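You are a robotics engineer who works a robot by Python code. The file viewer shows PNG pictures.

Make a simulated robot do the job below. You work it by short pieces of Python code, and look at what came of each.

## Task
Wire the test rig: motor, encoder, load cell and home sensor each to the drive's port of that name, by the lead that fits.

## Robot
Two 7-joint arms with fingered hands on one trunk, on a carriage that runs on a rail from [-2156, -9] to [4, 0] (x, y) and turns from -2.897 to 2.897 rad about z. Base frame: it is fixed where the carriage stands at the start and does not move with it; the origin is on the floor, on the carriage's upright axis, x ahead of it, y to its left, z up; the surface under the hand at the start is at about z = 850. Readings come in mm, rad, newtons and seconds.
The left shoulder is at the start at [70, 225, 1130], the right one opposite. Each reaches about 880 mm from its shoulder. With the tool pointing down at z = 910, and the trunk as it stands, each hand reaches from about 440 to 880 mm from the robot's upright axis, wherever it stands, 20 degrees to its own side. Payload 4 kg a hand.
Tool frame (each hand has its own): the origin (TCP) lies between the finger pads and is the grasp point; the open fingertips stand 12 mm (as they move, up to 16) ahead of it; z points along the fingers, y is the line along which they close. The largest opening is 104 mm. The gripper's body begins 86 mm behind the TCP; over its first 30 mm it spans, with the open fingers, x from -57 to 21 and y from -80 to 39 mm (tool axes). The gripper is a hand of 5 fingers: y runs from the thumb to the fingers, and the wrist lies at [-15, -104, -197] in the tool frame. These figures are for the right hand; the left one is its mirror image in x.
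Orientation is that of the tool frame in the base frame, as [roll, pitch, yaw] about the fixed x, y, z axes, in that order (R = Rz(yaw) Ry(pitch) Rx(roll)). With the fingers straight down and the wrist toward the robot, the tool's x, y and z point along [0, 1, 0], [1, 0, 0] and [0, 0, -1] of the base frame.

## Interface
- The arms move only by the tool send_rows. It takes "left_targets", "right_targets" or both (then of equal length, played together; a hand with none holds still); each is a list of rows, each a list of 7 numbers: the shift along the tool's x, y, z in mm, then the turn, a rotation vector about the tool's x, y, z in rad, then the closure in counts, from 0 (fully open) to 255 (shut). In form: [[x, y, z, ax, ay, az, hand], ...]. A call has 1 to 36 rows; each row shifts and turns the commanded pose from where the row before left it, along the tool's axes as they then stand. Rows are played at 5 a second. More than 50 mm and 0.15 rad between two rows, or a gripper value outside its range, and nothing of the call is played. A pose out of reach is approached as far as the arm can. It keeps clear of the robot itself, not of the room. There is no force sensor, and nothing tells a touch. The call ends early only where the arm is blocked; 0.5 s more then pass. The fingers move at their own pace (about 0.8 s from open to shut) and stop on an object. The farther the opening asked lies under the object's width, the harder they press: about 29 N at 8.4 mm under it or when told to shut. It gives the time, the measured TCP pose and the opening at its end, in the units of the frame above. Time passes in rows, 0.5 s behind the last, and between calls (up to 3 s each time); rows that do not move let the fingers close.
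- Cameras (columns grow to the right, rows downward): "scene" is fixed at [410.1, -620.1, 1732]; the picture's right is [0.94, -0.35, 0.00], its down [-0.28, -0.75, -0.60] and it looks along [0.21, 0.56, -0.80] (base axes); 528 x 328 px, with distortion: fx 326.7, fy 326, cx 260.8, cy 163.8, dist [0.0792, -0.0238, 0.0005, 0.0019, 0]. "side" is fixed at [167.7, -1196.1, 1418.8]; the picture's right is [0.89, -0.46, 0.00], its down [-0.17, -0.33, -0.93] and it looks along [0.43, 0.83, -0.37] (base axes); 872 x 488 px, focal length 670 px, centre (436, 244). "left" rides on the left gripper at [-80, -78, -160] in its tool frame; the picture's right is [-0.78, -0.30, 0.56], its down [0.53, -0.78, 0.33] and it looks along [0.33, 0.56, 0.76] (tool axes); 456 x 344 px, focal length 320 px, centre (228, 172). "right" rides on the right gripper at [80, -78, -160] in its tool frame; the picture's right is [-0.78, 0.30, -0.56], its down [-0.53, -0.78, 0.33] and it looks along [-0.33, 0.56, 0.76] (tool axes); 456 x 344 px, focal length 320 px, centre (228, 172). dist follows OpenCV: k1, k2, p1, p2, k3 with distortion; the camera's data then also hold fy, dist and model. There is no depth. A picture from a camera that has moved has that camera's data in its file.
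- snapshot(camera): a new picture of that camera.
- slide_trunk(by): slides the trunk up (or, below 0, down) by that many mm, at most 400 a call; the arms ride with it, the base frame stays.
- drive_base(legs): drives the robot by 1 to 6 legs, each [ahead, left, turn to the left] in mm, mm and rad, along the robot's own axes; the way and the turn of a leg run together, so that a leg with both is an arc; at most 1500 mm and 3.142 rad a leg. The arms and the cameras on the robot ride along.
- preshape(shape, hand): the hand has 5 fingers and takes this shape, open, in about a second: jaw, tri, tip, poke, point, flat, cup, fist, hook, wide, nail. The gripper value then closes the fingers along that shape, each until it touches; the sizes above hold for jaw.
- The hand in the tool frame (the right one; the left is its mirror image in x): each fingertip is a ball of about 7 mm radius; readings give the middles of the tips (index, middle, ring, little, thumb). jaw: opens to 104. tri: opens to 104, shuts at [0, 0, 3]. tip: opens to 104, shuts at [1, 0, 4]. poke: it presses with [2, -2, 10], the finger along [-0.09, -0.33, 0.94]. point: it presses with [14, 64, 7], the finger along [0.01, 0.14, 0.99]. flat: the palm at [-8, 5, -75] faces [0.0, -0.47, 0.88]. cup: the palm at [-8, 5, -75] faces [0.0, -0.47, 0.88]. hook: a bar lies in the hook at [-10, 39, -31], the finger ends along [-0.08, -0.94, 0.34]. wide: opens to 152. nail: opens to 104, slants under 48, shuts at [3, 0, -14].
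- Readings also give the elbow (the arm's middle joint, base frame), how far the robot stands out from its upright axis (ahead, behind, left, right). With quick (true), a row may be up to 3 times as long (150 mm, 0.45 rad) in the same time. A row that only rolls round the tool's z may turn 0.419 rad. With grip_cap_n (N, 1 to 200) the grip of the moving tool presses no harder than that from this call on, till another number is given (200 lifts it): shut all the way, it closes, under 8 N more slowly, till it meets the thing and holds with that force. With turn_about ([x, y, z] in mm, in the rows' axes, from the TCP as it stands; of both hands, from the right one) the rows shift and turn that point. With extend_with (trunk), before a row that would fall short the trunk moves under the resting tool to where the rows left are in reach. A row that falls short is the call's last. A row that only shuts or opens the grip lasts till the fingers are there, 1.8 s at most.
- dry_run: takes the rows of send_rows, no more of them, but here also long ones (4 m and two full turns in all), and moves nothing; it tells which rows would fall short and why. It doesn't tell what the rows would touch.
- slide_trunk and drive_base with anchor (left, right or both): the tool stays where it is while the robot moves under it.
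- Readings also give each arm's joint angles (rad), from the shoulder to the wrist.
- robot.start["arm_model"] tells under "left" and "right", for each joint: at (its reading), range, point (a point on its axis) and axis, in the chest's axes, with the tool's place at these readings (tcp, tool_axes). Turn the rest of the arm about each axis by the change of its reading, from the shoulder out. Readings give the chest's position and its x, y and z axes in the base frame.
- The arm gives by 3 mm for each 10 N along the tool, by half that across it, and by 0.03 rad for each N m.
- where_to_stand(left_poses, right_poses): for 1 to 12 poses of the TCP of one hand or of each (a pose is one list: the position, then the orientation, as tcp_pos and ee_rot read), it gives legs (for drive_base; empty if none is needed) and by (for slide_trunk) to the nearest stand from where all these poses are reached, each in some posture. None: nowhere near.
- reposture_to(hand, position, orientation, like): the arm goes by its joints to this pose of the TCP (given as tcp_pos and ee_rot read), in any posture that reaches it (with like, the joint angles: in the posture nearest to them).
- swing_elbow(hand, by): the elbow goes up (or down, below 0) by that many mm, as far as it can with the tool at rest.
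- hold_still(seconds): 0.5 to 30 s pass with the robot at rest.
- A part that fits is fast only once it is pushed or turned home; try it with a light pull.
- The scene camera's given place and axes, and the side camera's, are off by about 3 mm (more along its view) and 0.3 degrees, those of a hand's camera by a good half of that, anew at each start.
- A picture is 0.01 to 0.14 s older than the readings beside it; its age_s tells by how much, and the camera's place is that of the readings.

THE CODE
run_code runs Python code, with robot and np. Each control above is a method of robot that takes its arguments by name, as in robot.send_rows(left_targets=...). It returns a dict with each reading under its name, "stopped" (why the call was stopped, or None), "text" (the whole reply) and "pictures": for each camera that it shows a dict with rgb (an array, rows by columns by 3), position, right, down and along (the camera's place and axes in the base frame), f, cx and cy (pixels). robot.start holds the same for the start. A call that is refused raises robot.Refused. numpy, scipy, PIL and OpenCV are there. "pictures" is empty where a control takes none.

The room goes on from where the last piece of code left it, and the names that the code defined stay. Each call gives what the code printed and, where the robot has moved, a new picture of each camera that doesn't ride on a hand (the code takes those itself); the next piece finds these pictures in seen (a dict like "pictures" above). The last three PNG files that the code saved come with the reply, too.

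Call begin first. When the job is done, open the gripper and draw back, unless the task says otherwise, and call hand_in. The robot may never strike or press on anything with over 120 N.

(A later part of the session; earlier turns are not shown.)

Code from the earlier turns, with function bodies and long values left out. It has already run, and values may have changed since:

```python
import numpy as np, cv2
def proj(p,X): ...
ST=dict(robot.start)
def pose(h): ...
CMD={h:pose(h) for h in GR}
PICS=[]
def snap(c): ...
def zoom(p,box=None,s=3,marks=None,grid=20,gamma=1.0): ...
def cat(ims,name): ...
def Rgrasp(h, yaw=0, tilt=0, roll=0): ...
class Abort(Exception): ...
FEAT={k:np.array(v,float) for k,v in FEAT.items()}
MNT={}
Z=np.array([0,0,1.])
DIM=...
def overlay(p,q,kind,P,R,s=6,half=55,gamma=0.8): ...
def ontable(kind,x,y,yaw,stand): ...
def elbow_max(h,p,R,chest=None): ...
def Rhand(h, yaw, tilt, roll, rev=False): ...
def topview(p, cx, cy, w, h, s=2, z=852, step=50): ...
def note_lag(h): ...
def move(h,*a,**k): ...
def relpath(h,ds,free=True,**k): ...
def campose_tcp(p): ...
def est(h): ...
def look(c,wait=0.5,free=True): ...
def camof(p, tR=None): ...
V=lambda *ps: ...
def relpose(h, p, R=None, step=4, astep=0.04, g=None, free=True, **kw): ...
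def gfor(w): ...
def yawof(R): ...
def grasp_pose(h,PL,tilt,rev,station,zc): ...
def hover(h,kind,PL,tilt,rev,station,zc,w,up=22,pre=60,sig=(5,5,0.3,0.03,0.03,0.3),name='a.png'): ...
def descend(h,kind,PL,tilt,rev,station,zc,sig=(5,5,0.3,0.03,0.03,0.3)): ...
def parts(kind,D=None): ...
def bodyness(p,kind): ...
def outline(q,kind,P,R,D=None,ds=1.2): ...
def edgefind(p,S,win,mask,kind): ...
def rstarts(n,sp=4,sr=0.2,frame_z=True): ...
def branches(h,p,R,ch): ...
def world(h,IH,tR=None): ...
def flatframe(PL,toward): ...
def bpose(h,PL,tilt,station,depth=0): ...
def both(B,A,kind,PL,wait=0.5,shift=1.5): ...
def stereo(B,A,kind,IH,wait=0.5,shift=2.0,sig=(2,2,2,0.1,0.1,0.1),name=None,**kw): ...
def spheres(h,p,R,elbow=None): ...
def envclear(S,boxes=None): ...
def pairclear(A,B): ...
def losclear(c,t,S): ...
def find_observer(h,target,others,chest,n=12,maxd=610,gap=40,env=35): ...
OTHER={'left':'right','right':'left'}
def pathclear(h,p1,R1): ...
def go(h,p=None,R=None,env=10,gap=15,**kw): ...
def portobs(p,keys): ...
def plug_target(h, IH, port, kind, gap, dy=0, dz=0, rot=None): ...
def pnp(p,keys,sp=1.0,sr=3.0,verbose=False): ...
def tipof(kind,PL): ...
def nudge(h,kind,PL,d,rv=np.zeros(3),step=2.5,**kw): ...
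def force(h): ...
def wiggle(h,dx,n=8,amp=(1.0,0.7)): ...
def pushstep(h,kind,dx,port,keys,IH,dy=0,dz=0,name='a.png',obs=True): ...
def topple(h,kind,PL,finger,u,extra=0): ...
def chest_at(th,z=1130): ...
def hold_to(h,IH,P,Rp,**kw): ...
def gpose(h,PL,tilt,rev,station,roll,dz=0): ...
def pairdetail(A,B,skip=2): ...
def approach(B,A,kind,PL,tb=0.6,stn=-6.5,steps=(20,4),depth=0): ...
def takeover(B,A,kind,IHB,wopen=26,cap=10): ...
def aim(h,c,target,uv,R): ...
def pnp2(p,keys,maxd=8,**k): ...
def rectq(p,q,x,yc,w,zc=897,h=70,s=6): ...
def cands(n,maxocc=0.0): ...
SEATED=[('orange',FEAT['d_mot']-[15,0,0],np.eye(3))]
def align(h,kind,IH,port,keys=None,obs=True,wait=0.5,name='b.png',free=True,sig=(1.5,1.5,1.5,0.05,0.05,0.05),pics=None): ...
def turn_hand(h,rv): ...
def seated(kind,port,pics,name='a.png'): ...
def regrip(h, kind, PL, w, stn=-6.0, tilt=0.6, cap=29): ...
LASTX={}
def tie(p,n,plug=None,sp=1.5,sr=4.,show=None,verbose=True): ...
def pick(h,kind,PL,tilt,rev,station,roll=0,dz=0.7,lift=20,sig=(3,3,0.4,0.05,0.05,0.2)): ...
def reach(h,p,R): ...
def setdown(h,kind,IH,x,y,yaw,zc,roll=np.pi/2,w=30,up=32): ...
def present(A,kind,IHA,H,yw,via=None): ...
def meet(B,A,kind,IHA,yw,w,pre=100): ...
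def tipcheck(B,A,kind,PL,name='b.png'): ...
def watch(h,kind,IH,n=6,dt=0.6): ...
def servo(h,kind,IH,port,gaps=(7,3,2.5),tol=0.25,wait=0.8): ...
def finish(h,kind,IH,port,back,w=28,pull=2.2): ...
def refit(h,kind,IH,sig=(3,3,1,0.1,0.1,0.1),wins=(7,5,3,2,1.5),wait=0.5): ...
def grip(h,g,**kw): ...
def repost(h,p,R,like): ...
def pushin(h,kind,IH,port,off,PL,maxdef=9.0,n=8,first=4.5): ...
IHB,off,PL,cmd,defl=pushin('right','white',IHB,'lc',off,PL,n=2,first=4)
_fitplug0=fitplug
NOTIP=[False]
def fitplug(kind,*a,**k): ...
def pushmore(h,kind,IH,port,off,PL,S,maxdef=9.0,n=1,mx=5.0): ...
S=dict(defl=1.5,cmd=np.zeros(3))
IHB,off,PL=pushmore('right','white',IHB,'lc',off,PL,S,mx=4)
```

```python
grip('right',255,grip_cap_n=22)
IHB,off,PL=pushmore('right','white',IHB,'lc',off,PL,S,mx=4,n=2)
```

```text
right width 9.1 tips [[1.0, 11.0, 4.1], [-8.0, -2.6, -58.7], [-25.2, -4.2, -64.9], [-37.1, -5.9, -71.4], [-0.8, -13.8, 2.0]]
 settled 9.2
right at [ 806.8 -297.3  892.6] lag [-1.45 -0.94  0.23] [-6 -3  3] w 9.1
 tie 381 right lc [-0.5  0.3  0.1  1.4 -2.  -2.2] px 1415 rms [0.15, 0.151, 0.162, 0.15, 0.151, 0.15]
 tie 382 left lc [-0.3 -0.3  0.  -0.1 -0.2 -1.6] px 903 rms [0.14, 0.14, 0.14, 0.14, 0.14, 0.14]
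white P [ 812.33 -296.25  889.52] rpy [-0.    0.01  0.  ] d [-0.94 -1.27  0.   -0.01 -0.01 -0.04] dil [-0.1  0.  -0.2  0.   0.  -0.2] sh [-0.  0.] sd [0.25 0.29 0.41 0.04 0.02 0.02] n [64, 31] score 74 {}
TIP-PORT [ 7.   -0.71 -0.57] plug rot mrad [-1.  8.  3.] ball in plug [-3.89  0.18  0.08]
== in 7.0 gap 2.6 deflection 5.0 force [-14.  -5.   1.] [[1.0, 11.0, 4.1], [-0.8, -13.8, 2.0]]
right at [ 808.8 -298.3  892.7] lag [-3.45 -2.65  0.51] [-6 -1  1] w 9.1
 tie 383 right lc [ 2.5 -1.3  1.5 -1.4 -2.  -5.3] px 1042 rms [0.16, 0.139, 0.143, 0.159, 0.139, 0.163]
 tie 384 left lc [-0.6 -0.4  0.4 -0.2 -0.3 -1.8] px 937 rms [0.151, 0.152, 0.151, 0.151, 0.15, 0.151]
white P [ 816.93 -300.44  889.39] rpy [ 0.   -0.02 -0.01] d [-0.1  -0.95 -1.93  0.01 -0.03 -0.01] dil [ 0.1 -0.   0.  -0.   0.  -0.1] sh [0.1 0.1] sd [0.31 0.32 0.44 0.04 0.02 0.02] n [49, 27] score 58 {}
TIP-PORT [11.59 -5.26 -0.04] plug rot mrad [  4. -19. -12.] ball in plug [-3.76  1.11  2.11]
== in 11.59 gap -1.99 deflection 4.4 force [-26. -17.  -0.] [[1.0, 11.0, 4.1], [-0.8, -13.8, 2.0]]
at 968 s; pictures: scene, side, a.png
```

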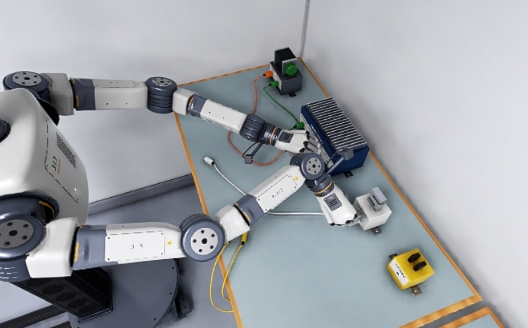

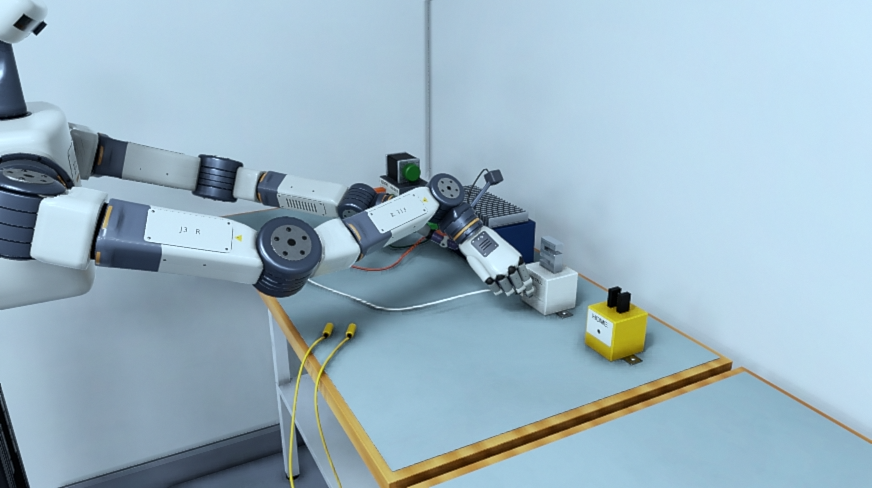

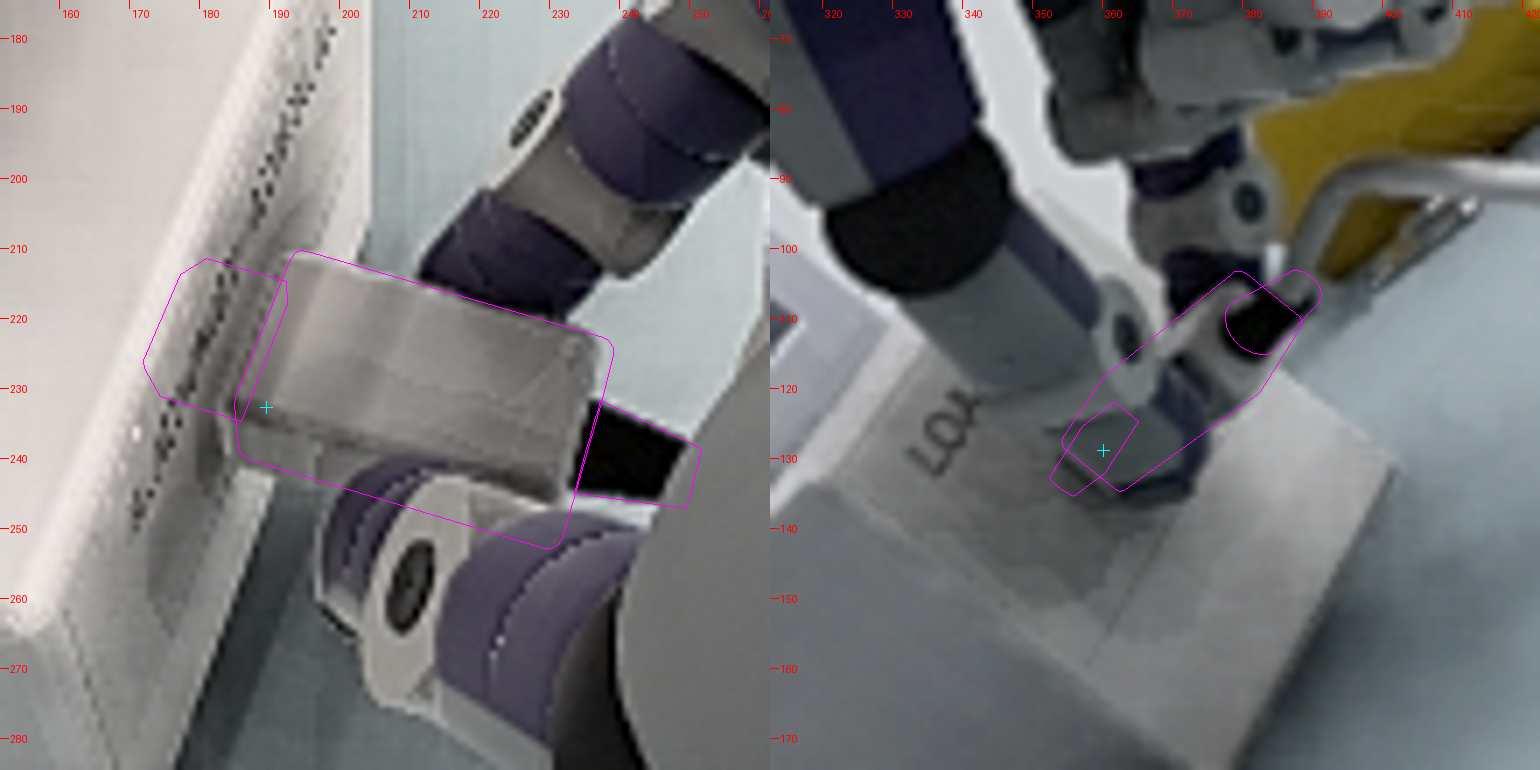

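```python
def bootpos(p,P):
    # dark boot's centroid against the label's text, in the observer's picture
    q=camof(p);c=proj(q,P-[19,0,0]);g=p['rgb'].astype(float).max(2);u,v=int(c[0]),int(c[1]);w=g[v-8:v+9,u-8:u+9];W=np.clip((32-w)/20,0,1);yy,xx=np.mgrid[:17,:17]
    return np.array([(W*xx).sum()/W.sum()+u-8,(W*yy).sum()/W.sum()+v-8])
def shiftof(p0,p1,X,half=22):
    c=proj(camof(p0),X);u,v=int(c[0]),int(c[1]);f=lambda p:p['rgb'].astype(np.float32).mean(2)[max(v-half,0):v+half,max(u-half,0):u+half]
    M=np.eye(2,3,dtype=np.float32);cv2.findTransformECC(f(p0),f(p1),M,cv2.MOTION_TRANSLATION,(3,50,1e-4),None,3);return M[:,2]
def pulltest(h,kind,port,back,ref,pull=2.2):
    o=OTHER[h];P=FEAT[port]-[15.3,0,0];b0=look(o,0.5)
    relpath(h,[back],step=1.3,free=False);print('unloaded',force(h));b1=look(o,0.5)
    relpath(h,[[-pull,0,0.3]],step=0.8,free=False);print('pull',force(h));b2=look(o,0.5)
    ex=proj(camof(b0),P-[1,0,0])-proj(camof(b0),P);c0=bootpos(b0,P)
    for b in (b1,b2):
        d=bootpos(b,P)-c0-shiftof(b0,b,ref);print('boot moved px',d.round(2),'= mm out',round(float(d@ex/(ex@ex)),2))
    c=proj(camof(b0),P);cat([zoom(b,np.r_[c-35,c+35],s=7,gamma=0.6,grid=10) for b in (b0,b1,b2)],'b.png')
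relpath('right',[[0.8,0.4,-0.2],[0.7,0,-0.1],[0,0.5,0],[0,-1,0],[0,0.5,0.5],[0,0,-1],[0,0,0.5]],step=2,free=False);print(force('right'),S)
pulltest('right','white','lc',[-7.8,-1.2,1.8],np.array([850,-262,900.]))
```

```text
right at [ 809.2 -298.4  892.9] lag [-4.55 -3.15  1.01] [-4 -1  0] w 9.1
[-31.6  -20.37  -0.06] {'defl': np.float64(4.360898675058934), 'cmd': array([12.  ,  2.56, -0.84])}
right at [ 808.4 -298.9  893. ] lag [ 2.45 -2.45 -0.69] [-4 -4  3] w 9.0
unloaded [  5.84 -15.34   3.16]
right at [ 807.4 -297.6  893.2] lag [ 3.65 -1.15 -0.79] [-3 -5  7] w 9.1
pull [12.59 -6.62  4.46]
boot moved px [-0.11  0.55] = mm out -0.49
boot moved px [-0.39  0.47] = mm out -0.69
at 975 s; pictures: scene, side, b.png
```

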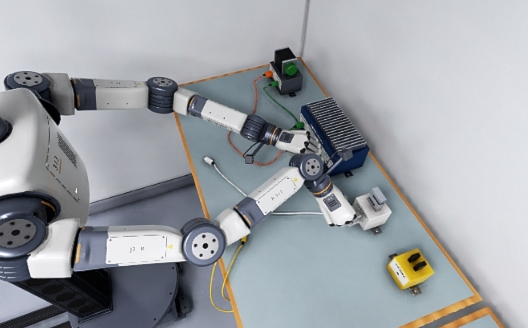

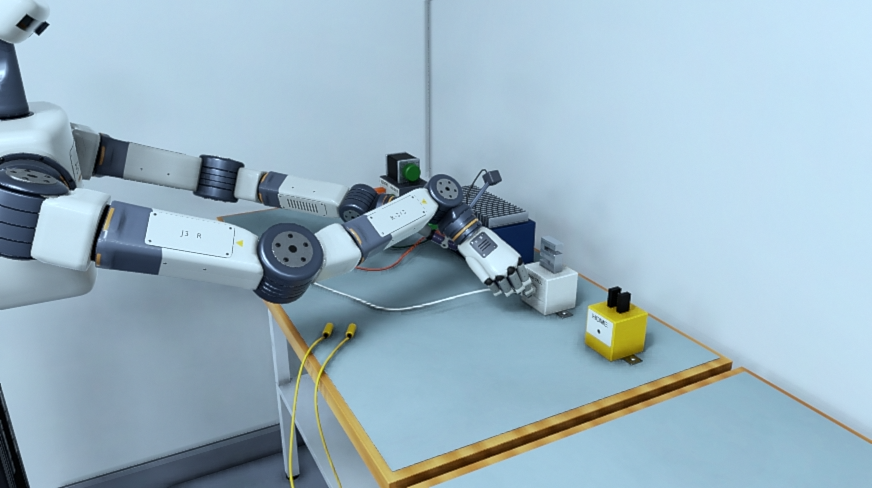

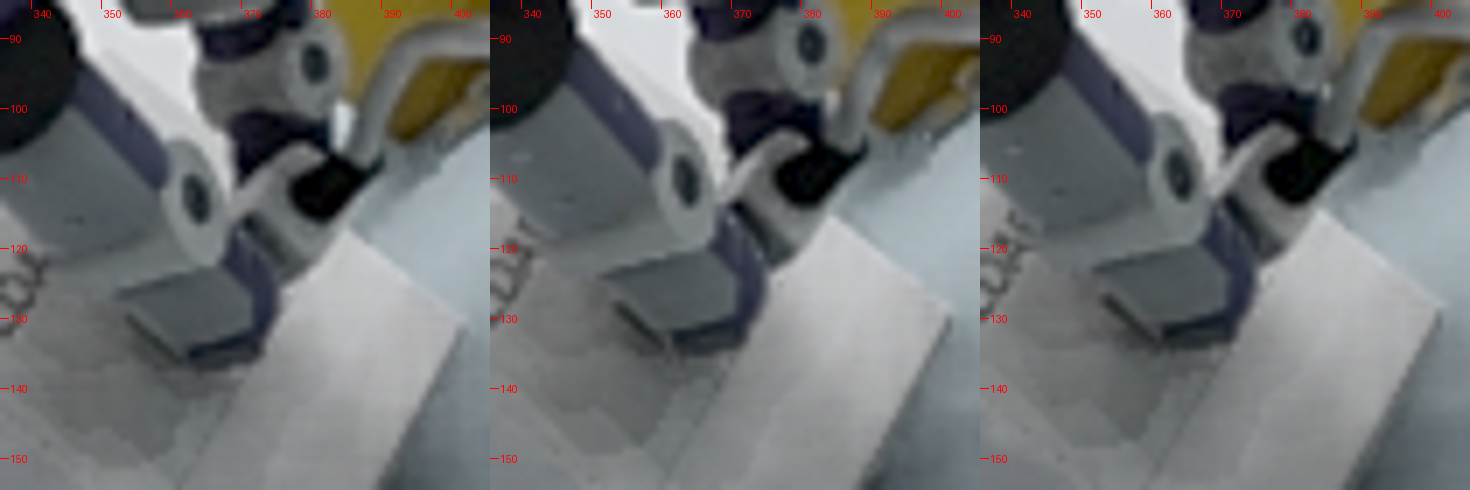

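```python
def letgo(h,kind,port,w=28,push=7.5,back=4.5,dy=0):
    relpath(h,[[push,dy,-1.0]],step=1.3,free=False);print('push',force(h))
    relpath(h,[[-back,0,0.8]],step=1.5,free=False)
    grip(h,gfor(w));relpath(h,[[-8,0,25],[-25,0,35]],step=6)
    a=look(h);b=look(OTHER[h],0);NOTIP[0]=True;LASTX.clear()
    try: PL=seated(kind,port,[a,b])
    finally: NOTIP[0]=False
    SEATED.append((kind,FEAT[port]-[DIM[kind]['L']/2+0.3,0,0],np.eye(3)));return PL
PL=letgo('right','white','lc',dy=-0.5)
```

```text
right at [ 808.2 -298.6  892.1] lag [-3.05 -1.65 -0.89] [-5  1  2] w 9.1
push [-25.84 -10.2   -6.04]
right at [ 807.8 -298.7  893.6] lag [ 1.05 -1.75 -0.19] [-4 -3  2] w 9.1
right width 31.0 tips [[-0.9, 22.8, 3.9], [-8.6, -4.4, -47.7], [-24.6, -8.3, -57.0], [-37.4, -6.8, -64.2], [0.1, -22.9, 2.8]]
right at [ 775.5 -298.8  954. ] lag [ 1.75 -1.85  0.21] [-6 -4  2] w 31.0
 tie 388 right lc [ 0.   0.4  1.3 -1.   3.   0.2] px 1154 rms [0.086, 0.086, 0.086, 0.086, 0.086, 0.086]
 tie 389 left lc [-0.1  1.  -0.7  0.7  1.1 -0.7] px 1635 rms [0.08, 0.08]
white P [ 813.64 -295.65  889.76] rpy [ 0.02 -0.01 -0.  ] d [-0.99 -0.18 -0.13  0.02 -0.02 -0.  ] dil [ 0.3  0.  -0.2  0.1 -0.  -0.3] sh [0.1 0.1] sd [0.23 0.14 0.3  0.04 0.02 0.01] n [73, 37] score 81 {}
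GAP to face 1.29
at 983 s; pictures: scene, side, a.png
```

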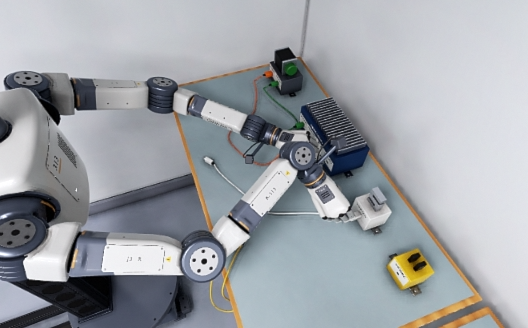

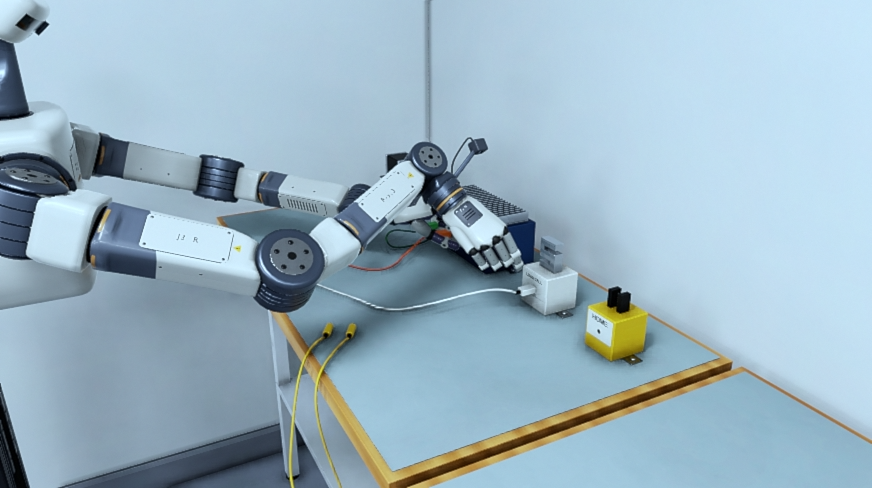

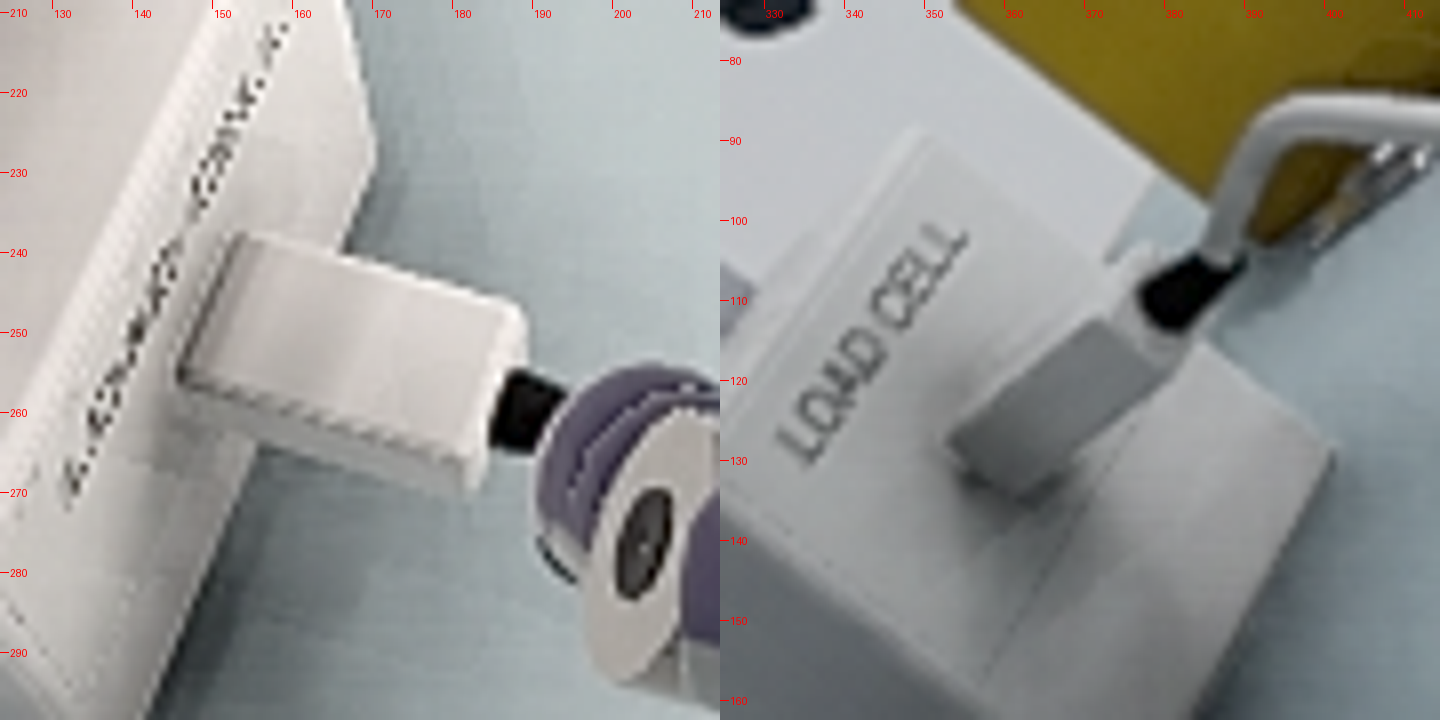

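```python
def along_face(h,port,dx=-2,z=1105,dy=42):
    sg=1 if h=='right' else -1;R=Rgrasp(h,0,0.33);T=MNT[h][0];c=np.array([FEAT[port][0]+dx,FEAT[port][1]+sg*dy,z]);return c-R@T,R
p,R=along_face('right','lc');print(p,envclear(spheres('right',p,R)),elbow_max('right',p,R))
go('left',CMD['left'][0]+[-40,70,60],step=20)
go('right',p+[-15,0,25],R,step=15);go('right',p,R,step=10,env=8)
a=look('right');q=camof(a);c=proj(q,FEAT['lc']);print(q['position'],c)
zoom(a,np.r_[c-[35,35],c+[55,35]],s=12,grid=10).save('a.png')
```

```text
[ 804.29 -330.67  927.78] 13.741320643510107 (np.float64(-199.10992493513658), np.float64(659.0276757575784))
left at [743.7 -44.3 992. ] err [ 2.7  -1.11 -0.87] [ 2  4 -3] w 24.4 elb [370.6, 347.3, 1025.7]
right at [ 789.  -330.2  952.2] err [-0.29  0.47 -0.58] [8 0 4] w 31.0 elb [397.8, -284.2, 1082.9]
right at [ 803.6 -330.9  929.1] err [-0.69 -0.23  1.32] [-1  2 -3] w 31.0 elb [406.5, -247.2, 1101.0]
[ 828.53 -253.23 1107.1 ] [149.95 284.35]
at 988 s; pictures: scene, side, a.png
```

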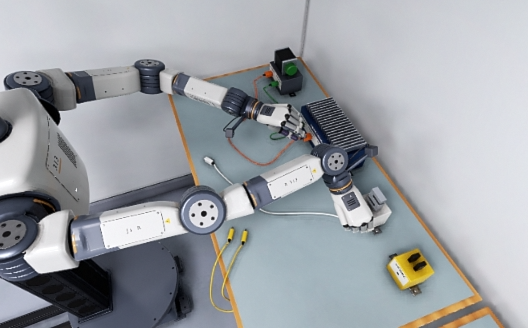

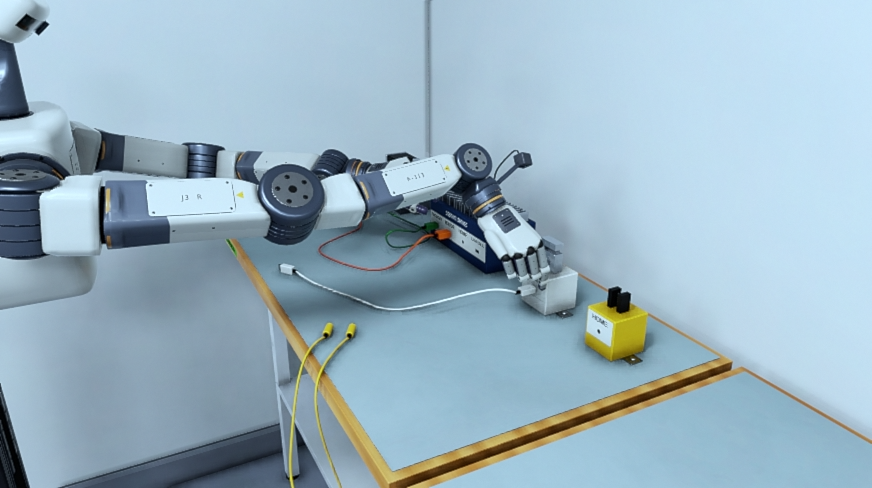

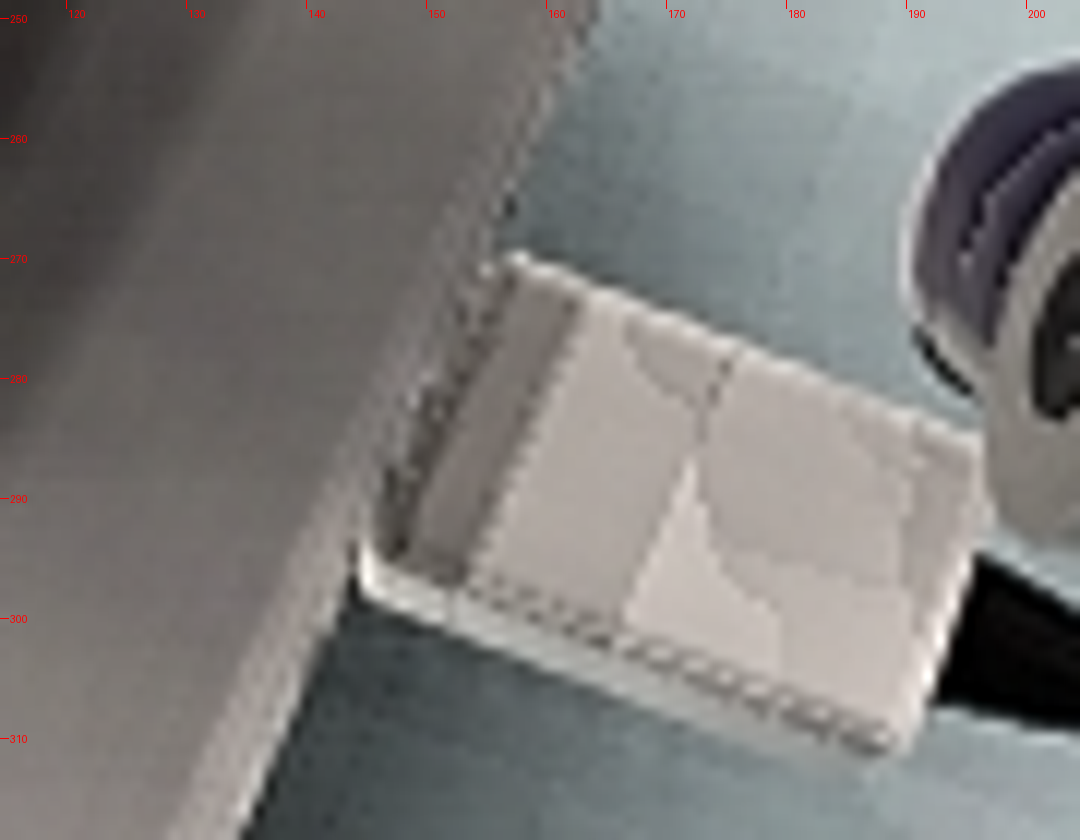

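```python
import inspect
print(pose('right'),pose('left'))
move('right',d=[-25,0,50])
s=snap('scene');topview(s,640,-40,1100,500,s=1.6).save('a.png')
zoom(s,s=3).save('b.png')
print(ST['robot x, y, heading'],ST['chest position'])
```

```text
(array([ 803.5, -330.8,  929. ]), array([[ 0.95, -0.  ,  0.32],
       [-0.  , -1.  , -0.  ],
       [ 0.32,  0.  , -0.95]])) (array([743.4, -44.1, 992.2]), array([[ 0.7 ,  0.28,  0.66],
       [ 0.66, -0.61, -0.45],
       [ 0.28,  0.74, -0.61]]))
right at [ 780.4 -327.8  976.8] err [ 1.11  2.87 -0.98] [ 2  2 -3] w 31.0 elb [400.8, -288.1, 1085.0]
[-2.3, -1.5, -0.008] [-0.4, 0.3, 1134.4]
at 989 s; pictures: scene, side, a.png, b.png
```

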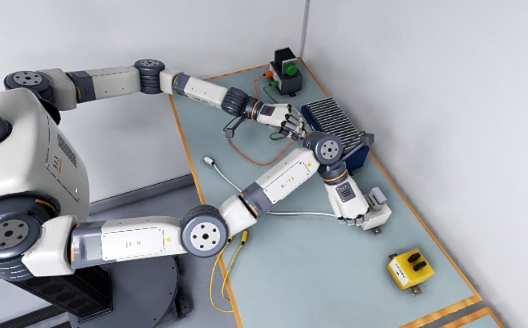

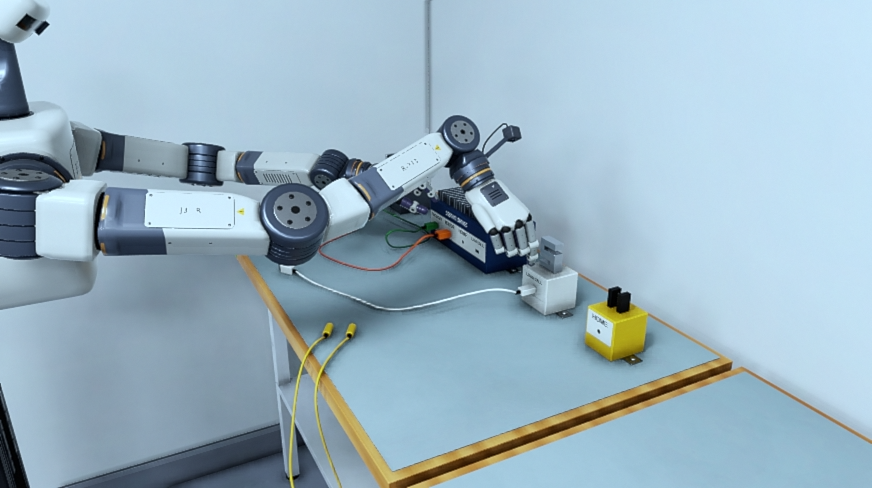

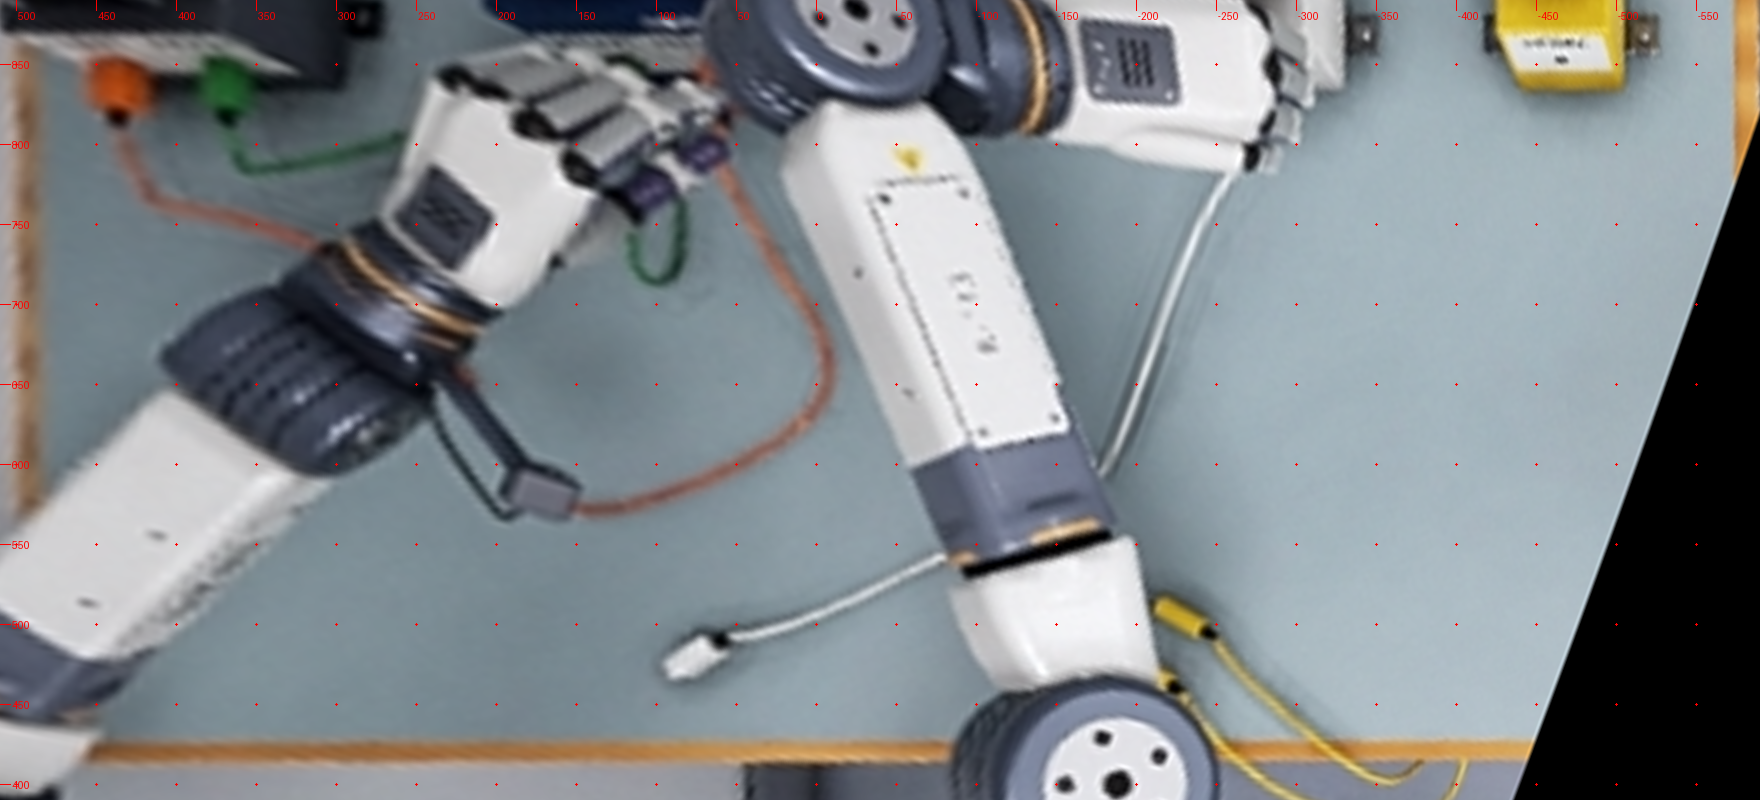

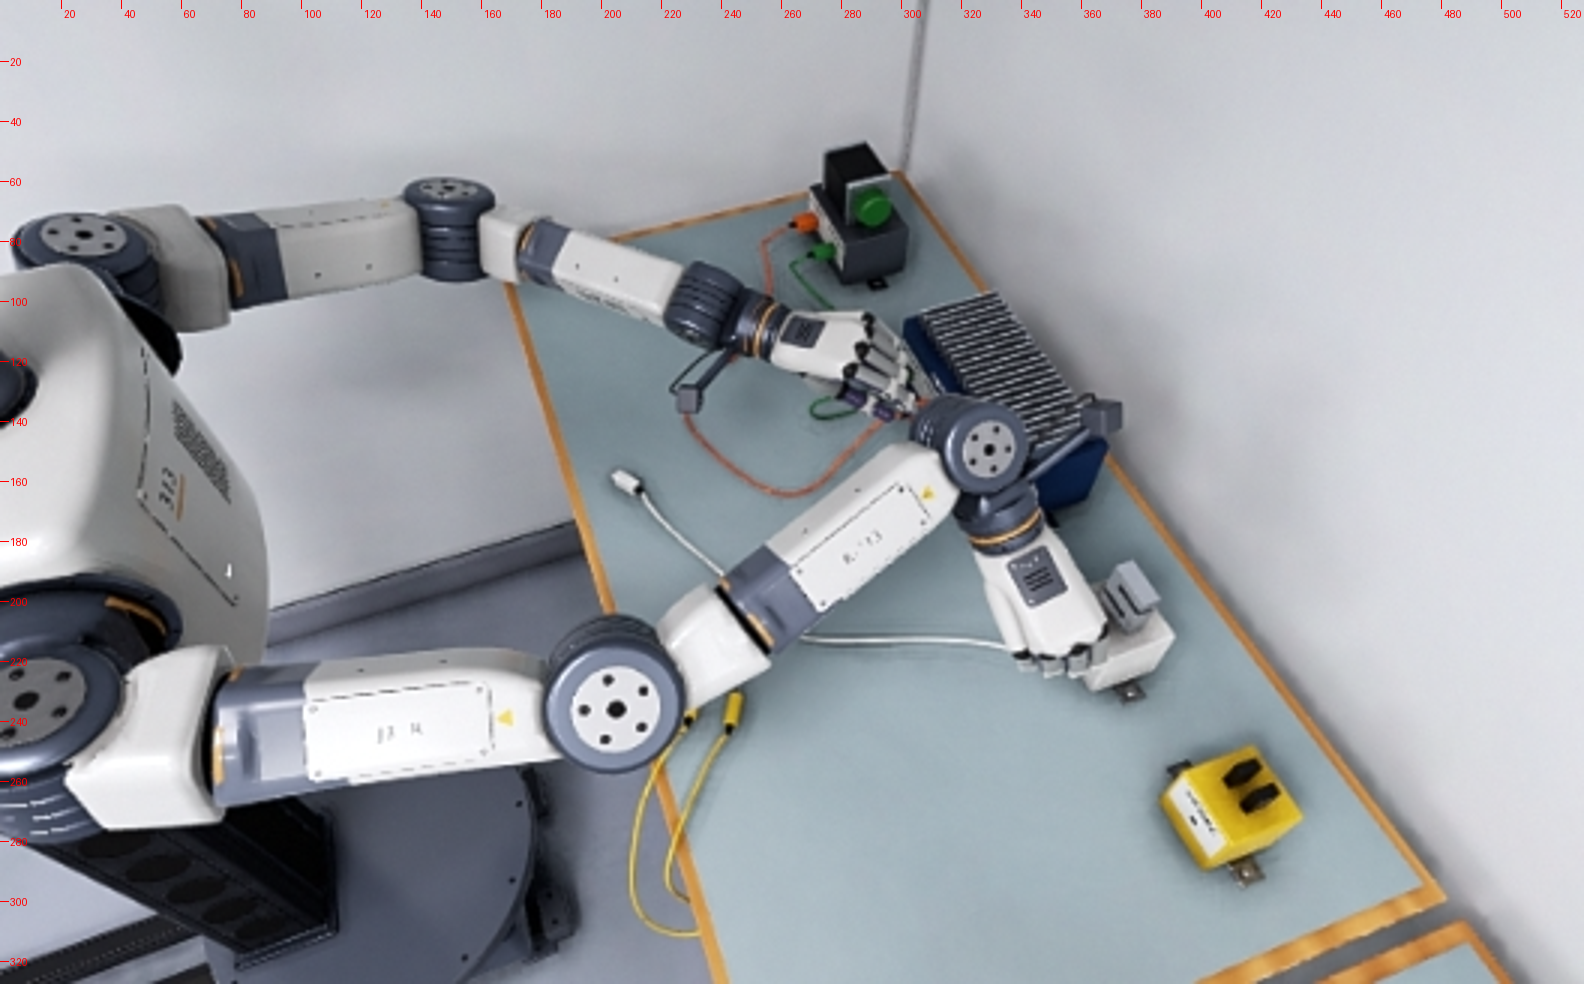

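```python
kind='white'
PL=ontable(kind,477,68,2.05,True)
p,R=gpose('left',PL,0.43,True,6.5,0,0.4);print(p,R.round(2))
print(reach('left',p+Z*90,R),reach('left',p,R))
print(np.round(ST['left_joint angles'],2),np.round(ST['right_joint angles'],2))
RB=Rhand('right',1.5,0.6,-0.87);pb=np.array([600,-20,975.])-170*RB[:,2];print(pb,RB.round(2),reach('right',pb,RB))
print(pairclear(spheres('left',p,R),spheres('right',pb,RB)))
```

```text
[473.95  75.39 861.78] [[-0.42  0.89  0.19]
 [ 0.81  0.46 -0.37]
 [-0.42  0.   -0.91]]
ok ok
[ 1.2   0.43 -1.26  1.34  0.75 -0.11  0.18] [ 1.38  0.22 -0.78  0.68  0.14 -1.7   1.8 ]
[ 486.24 -108.16 1065.47] [[-0.37  0.64  0.67]
 [ 0.85 -0.05  0.52]
 [ 0.36  0.76 -0.53]] right hand would fall short: row 28, 29, 30 (row 28: joint 4 at its end (1 is at the shoulder); short by 7.0 mm and 0.017 rad; the last pose is in reach with th
112.4633506859646
at 989 s; pictures: scene, side
```

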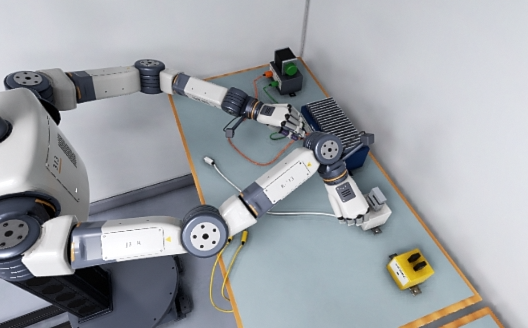

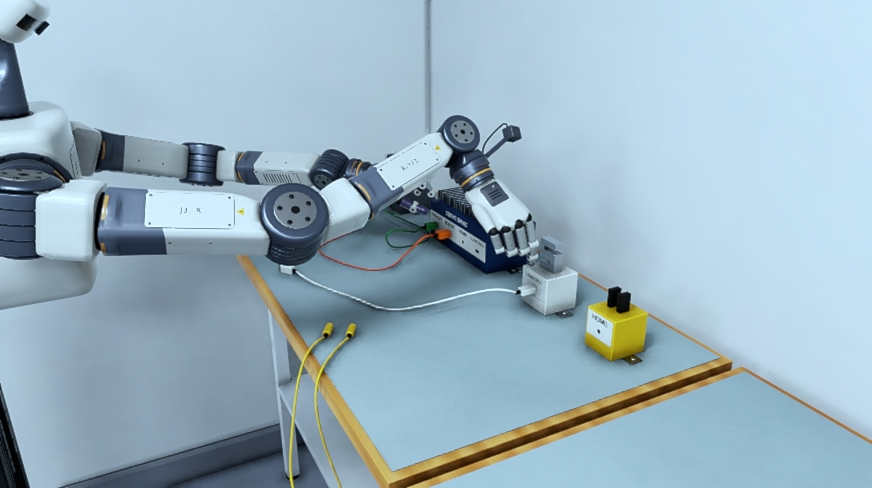

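```python
pb=np.array([590,-220,1040.]);print(reach('right',pb,RB))
go('right',pb,RB,step=25);print(np.round(ST['right_joint angles'],2))
go('left',p+Z*100,R,g=gfor(29),step=25);print(np.round(ST['left_joint angles'],2))
go('left',p+Z*35,R,step=15)
a=look('left')
PL=fitplug(kind,V(a),*ontable(kind,477,68,2.05,True),sig=(6,6,0.4,.05,.05,.3),wins=(7,5,3,2,1.5),starts=rstarts(8,sr=0.1))
cat([zoom(a,s=2),overlay(a,camof(a),kind,*PL,half=57)],'a.png')
```

```text
ok
right at [ 589.9 -219.8 1038.2] err [-0.1  0.2 -1.8] [-3 -2  2] w 31.0 elb [153.7, -537.8, 1034.2]
[ 0.6   1.21 -0.71  2.14 -0.14 -0.37  1.77]
left at [470.4  75.3 962.3] err [-3.55 -0.09  0.52] [-1  1  2] w 28.0 elb [319.1, 368.6, 946.7]
[ 0.88  0.49 -0.85  2.37  0.47 -2.01  1.74]
left at [473.8  75.1 895.4] err [-0.15 -0.29 -1.38] [0 0 2] w 28.0 elb [289.2, 403.1, 936.0]
white P [472.67  66.24 858.21] rpy [ 1.57 -0.01  2.17] d [-4.33 -1.76  0.01  0.01  0.    0.12] dil [ 0.2 -0.  -0.1] sh [] sd [0.2  0.18 0.4  0.03 0.03 0.01] n [90] score 82 {}
at 998 s; pictures: scene, side, a.png
```

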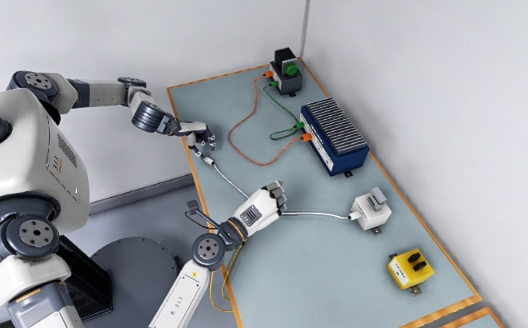

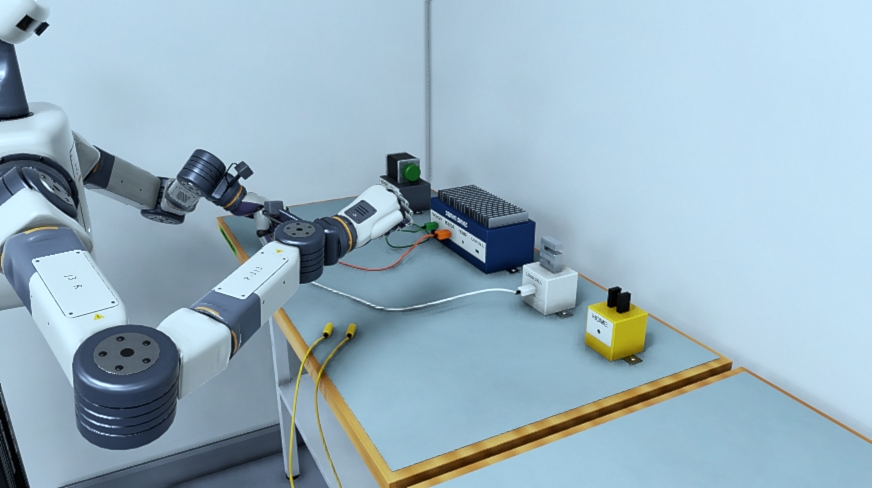

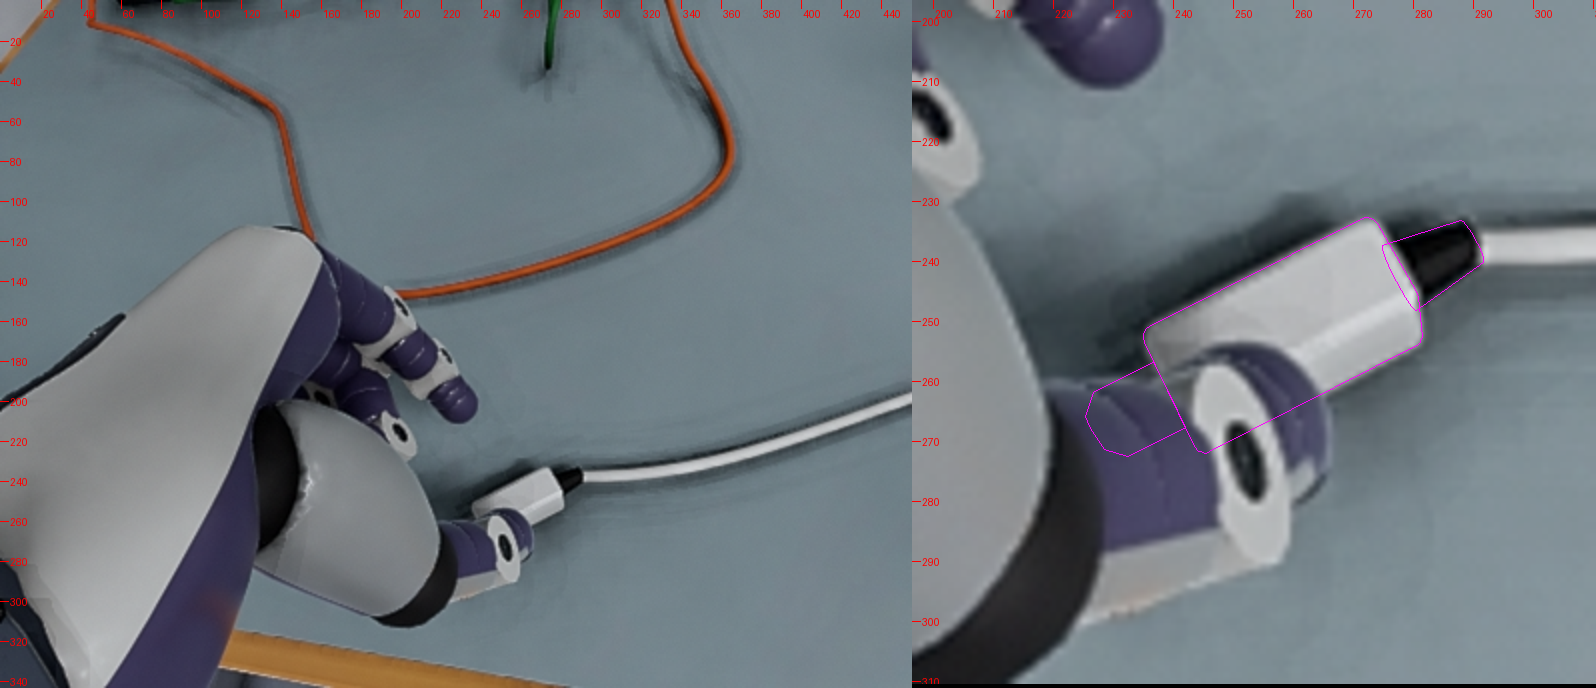

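```python
p,R=gpose('left',PL,0.43,True,6.5,0,0.4);print(reach('left',p,R))
IHA=pick('left',kind,PL,0.43,True,6.5,dz=0.4)
print(np.round(ST['left_joint angles'],2),ST['left_elbow'])
```

```text
ok
left at [469.5  74.2 882.1] dlag [0.73 0.98 2.25] [-1 -1 -6] w 28.0
white P [471.74  66.61 858.17] rpy [ 1.58 -0.    2.17] d [-0.93  0.37 -0.04 -0.01  0.   -0.  ] dil [ 0.1 -0.1 -0.1] sh [] sd [0.15 0.14 0.39 0.02 0.02 0.01] n [132] score 116 {}
left at [467.6  72.3 866.8] dlag [-0.25 -1.29  2.02] [-1 -1 -5] w 28.0
white P [472.72  67.21 858.13] rpy [ 1.59 -0.01  2.17] d [ 0.99  0.6  -0.04 -0.01  0.01  0.  ] dil [-0.  -0.1 -0.1] sh [] sd [0.16 0.14 0.39 0.02 0.02 0.01] n [153] score 143 {}
left at [468.5  74.  861.8] dlag [-0.31 -0.18  0.05] [-2 -2  2] w 31.3
white P [472.33  66.87 858.09] rpy [ 1.59 -0.01  2.17] d [-0.4  -0.33 -0.04 -0.    0.   -0.  ] dil [-0.  -0.1 -0. ] sh [] sd [0.16 0.13 0.39 0.02 0.02 0.01] n [160] score 148 {}
ball in plug [6.48 0.52 0.33] tips z [857.54 859.16]
left width 12.4 tips [[-1.0, 13.3, 4.4], [8.0, -3.8, -46.4], [25.1, -6.3, -54.8], [36.5, -8.5, -62.6], [-0.9, -17.4, 2.7]]
 settled 6.7
left at [468.3  73.6 881.1] lag [-0.09 -0.43 -0.45] [-1 -3 -1] w 6.7
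refit [-6.2  -1.71  6.21] [-1.54  0.49 -0.03] scores [76, 76, 76]
held [471.97  66.26 878.9 ] [ 1.61 -0.06  2.2 ] w 6.3 ball in plug [ 6.72 -0.45  1.22]
[ 0.77  0.55 -1.06  2.33  0.25 -1.9   1.92] [287.6, 383.6, 926.6]
at 1007 s; pictures: scene, side, a.png
```

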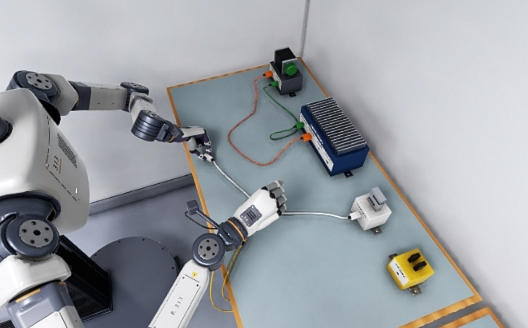

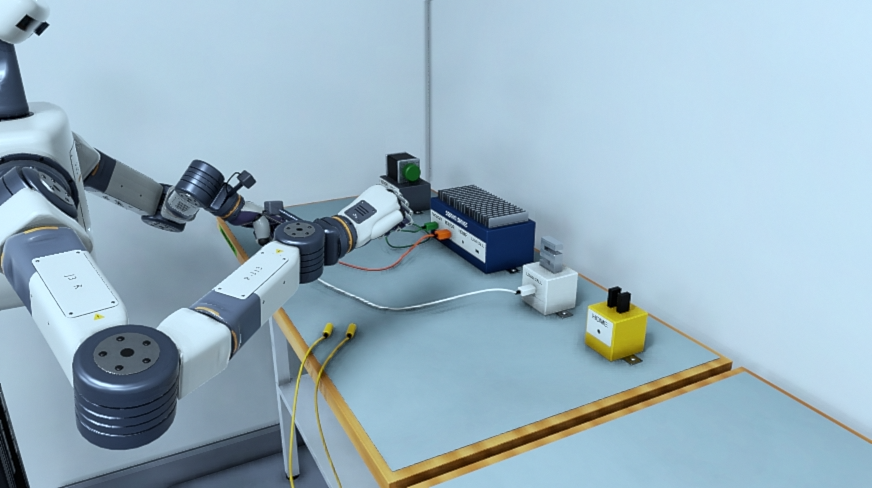

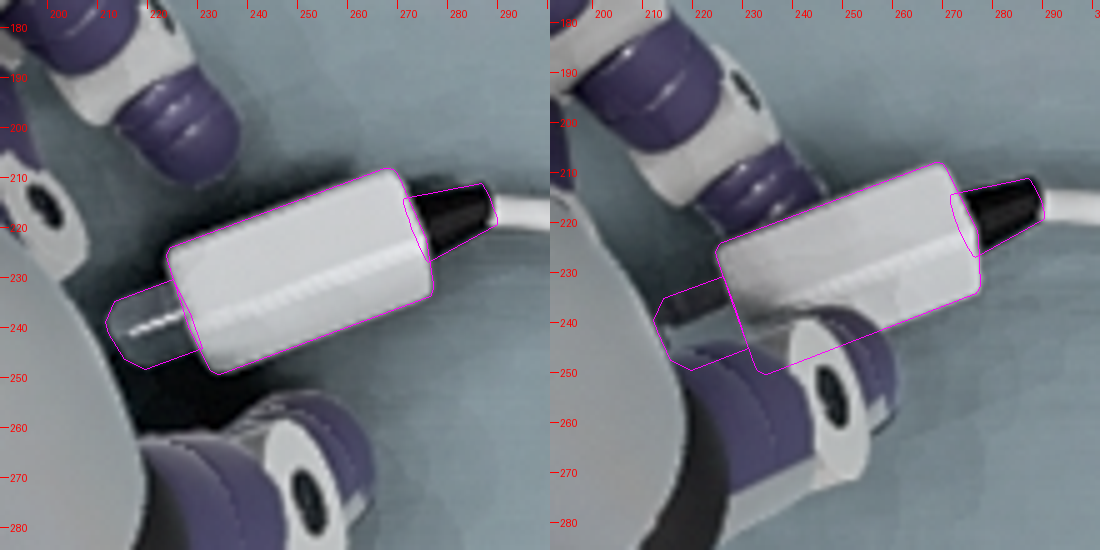

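```python
move('left',d=[20,-15,50],step=15)
IHA=present('left',kind,IHA,(600,-10,975),1.5)
PL=meet('right','left',kind,IHA,1.5,30)
```

```text
left at [491.1  58.6 930.4] err [ 2.71 -0.43 -1.15] [-1 -3 -1] w 6.3 elb [321.6, 354.7, 939.7]
left at [601.8  -1.2 977.6] err [-2.05  0.83  1.36] [0 9 4] w 6.0 elb [402.3, 268.9, 1065.0]
[ 1.33  0.19 -0.9   1.07  1.31 -1.76  0.99]
refit [-6.17 -2.24  6.55] [-1.54  0.5  -0.03] scores [75, 74, 76]
ball in plug [ 6.83 -0.22  1.73] w 6.0
[597.74  -9.93 976.07] [-0.81 -0.07  1.48]
[(3, 0, 12.0), (3, 2, 13.1), (2, 0, 13.1), (1, 3, 13.9), (1, 2, 14.2), (3, 1, 24.4)]
right at [ 527.2  -71.7 1030.5] err [-2.66  1.09  0.06] [-2  4 -4] w 31.3 elb [228.9, -465.4, 953.6]
[ 0.68  0.82 -0.91  2.39 -0.21 -0.95  1.61]
right at [ 566.4  -44.9 1002.3] err [ 0.55 -2.04  0.73] [-1 -4  1] w 31.3 elb [245.0, -435.8, 928.2]
white P [597.84 -10.15 975.04] rpy [-0.81 -0.03  1.49] d [ 0.11 -0.22 -1.03 -0.05  0.01  0.01] dil [ 0.2 -0.1  0.   0.1 -0.  -0.1] sh [-0.5  0.1] sd [0.72 0.26 0.32 0.01 0.03 0.01] n [83, 94] score 154 {}
ball in plug frame [-34.85   0.31  36.96]
at 1016 s; pictures: scene, side, b.png, a.png
```

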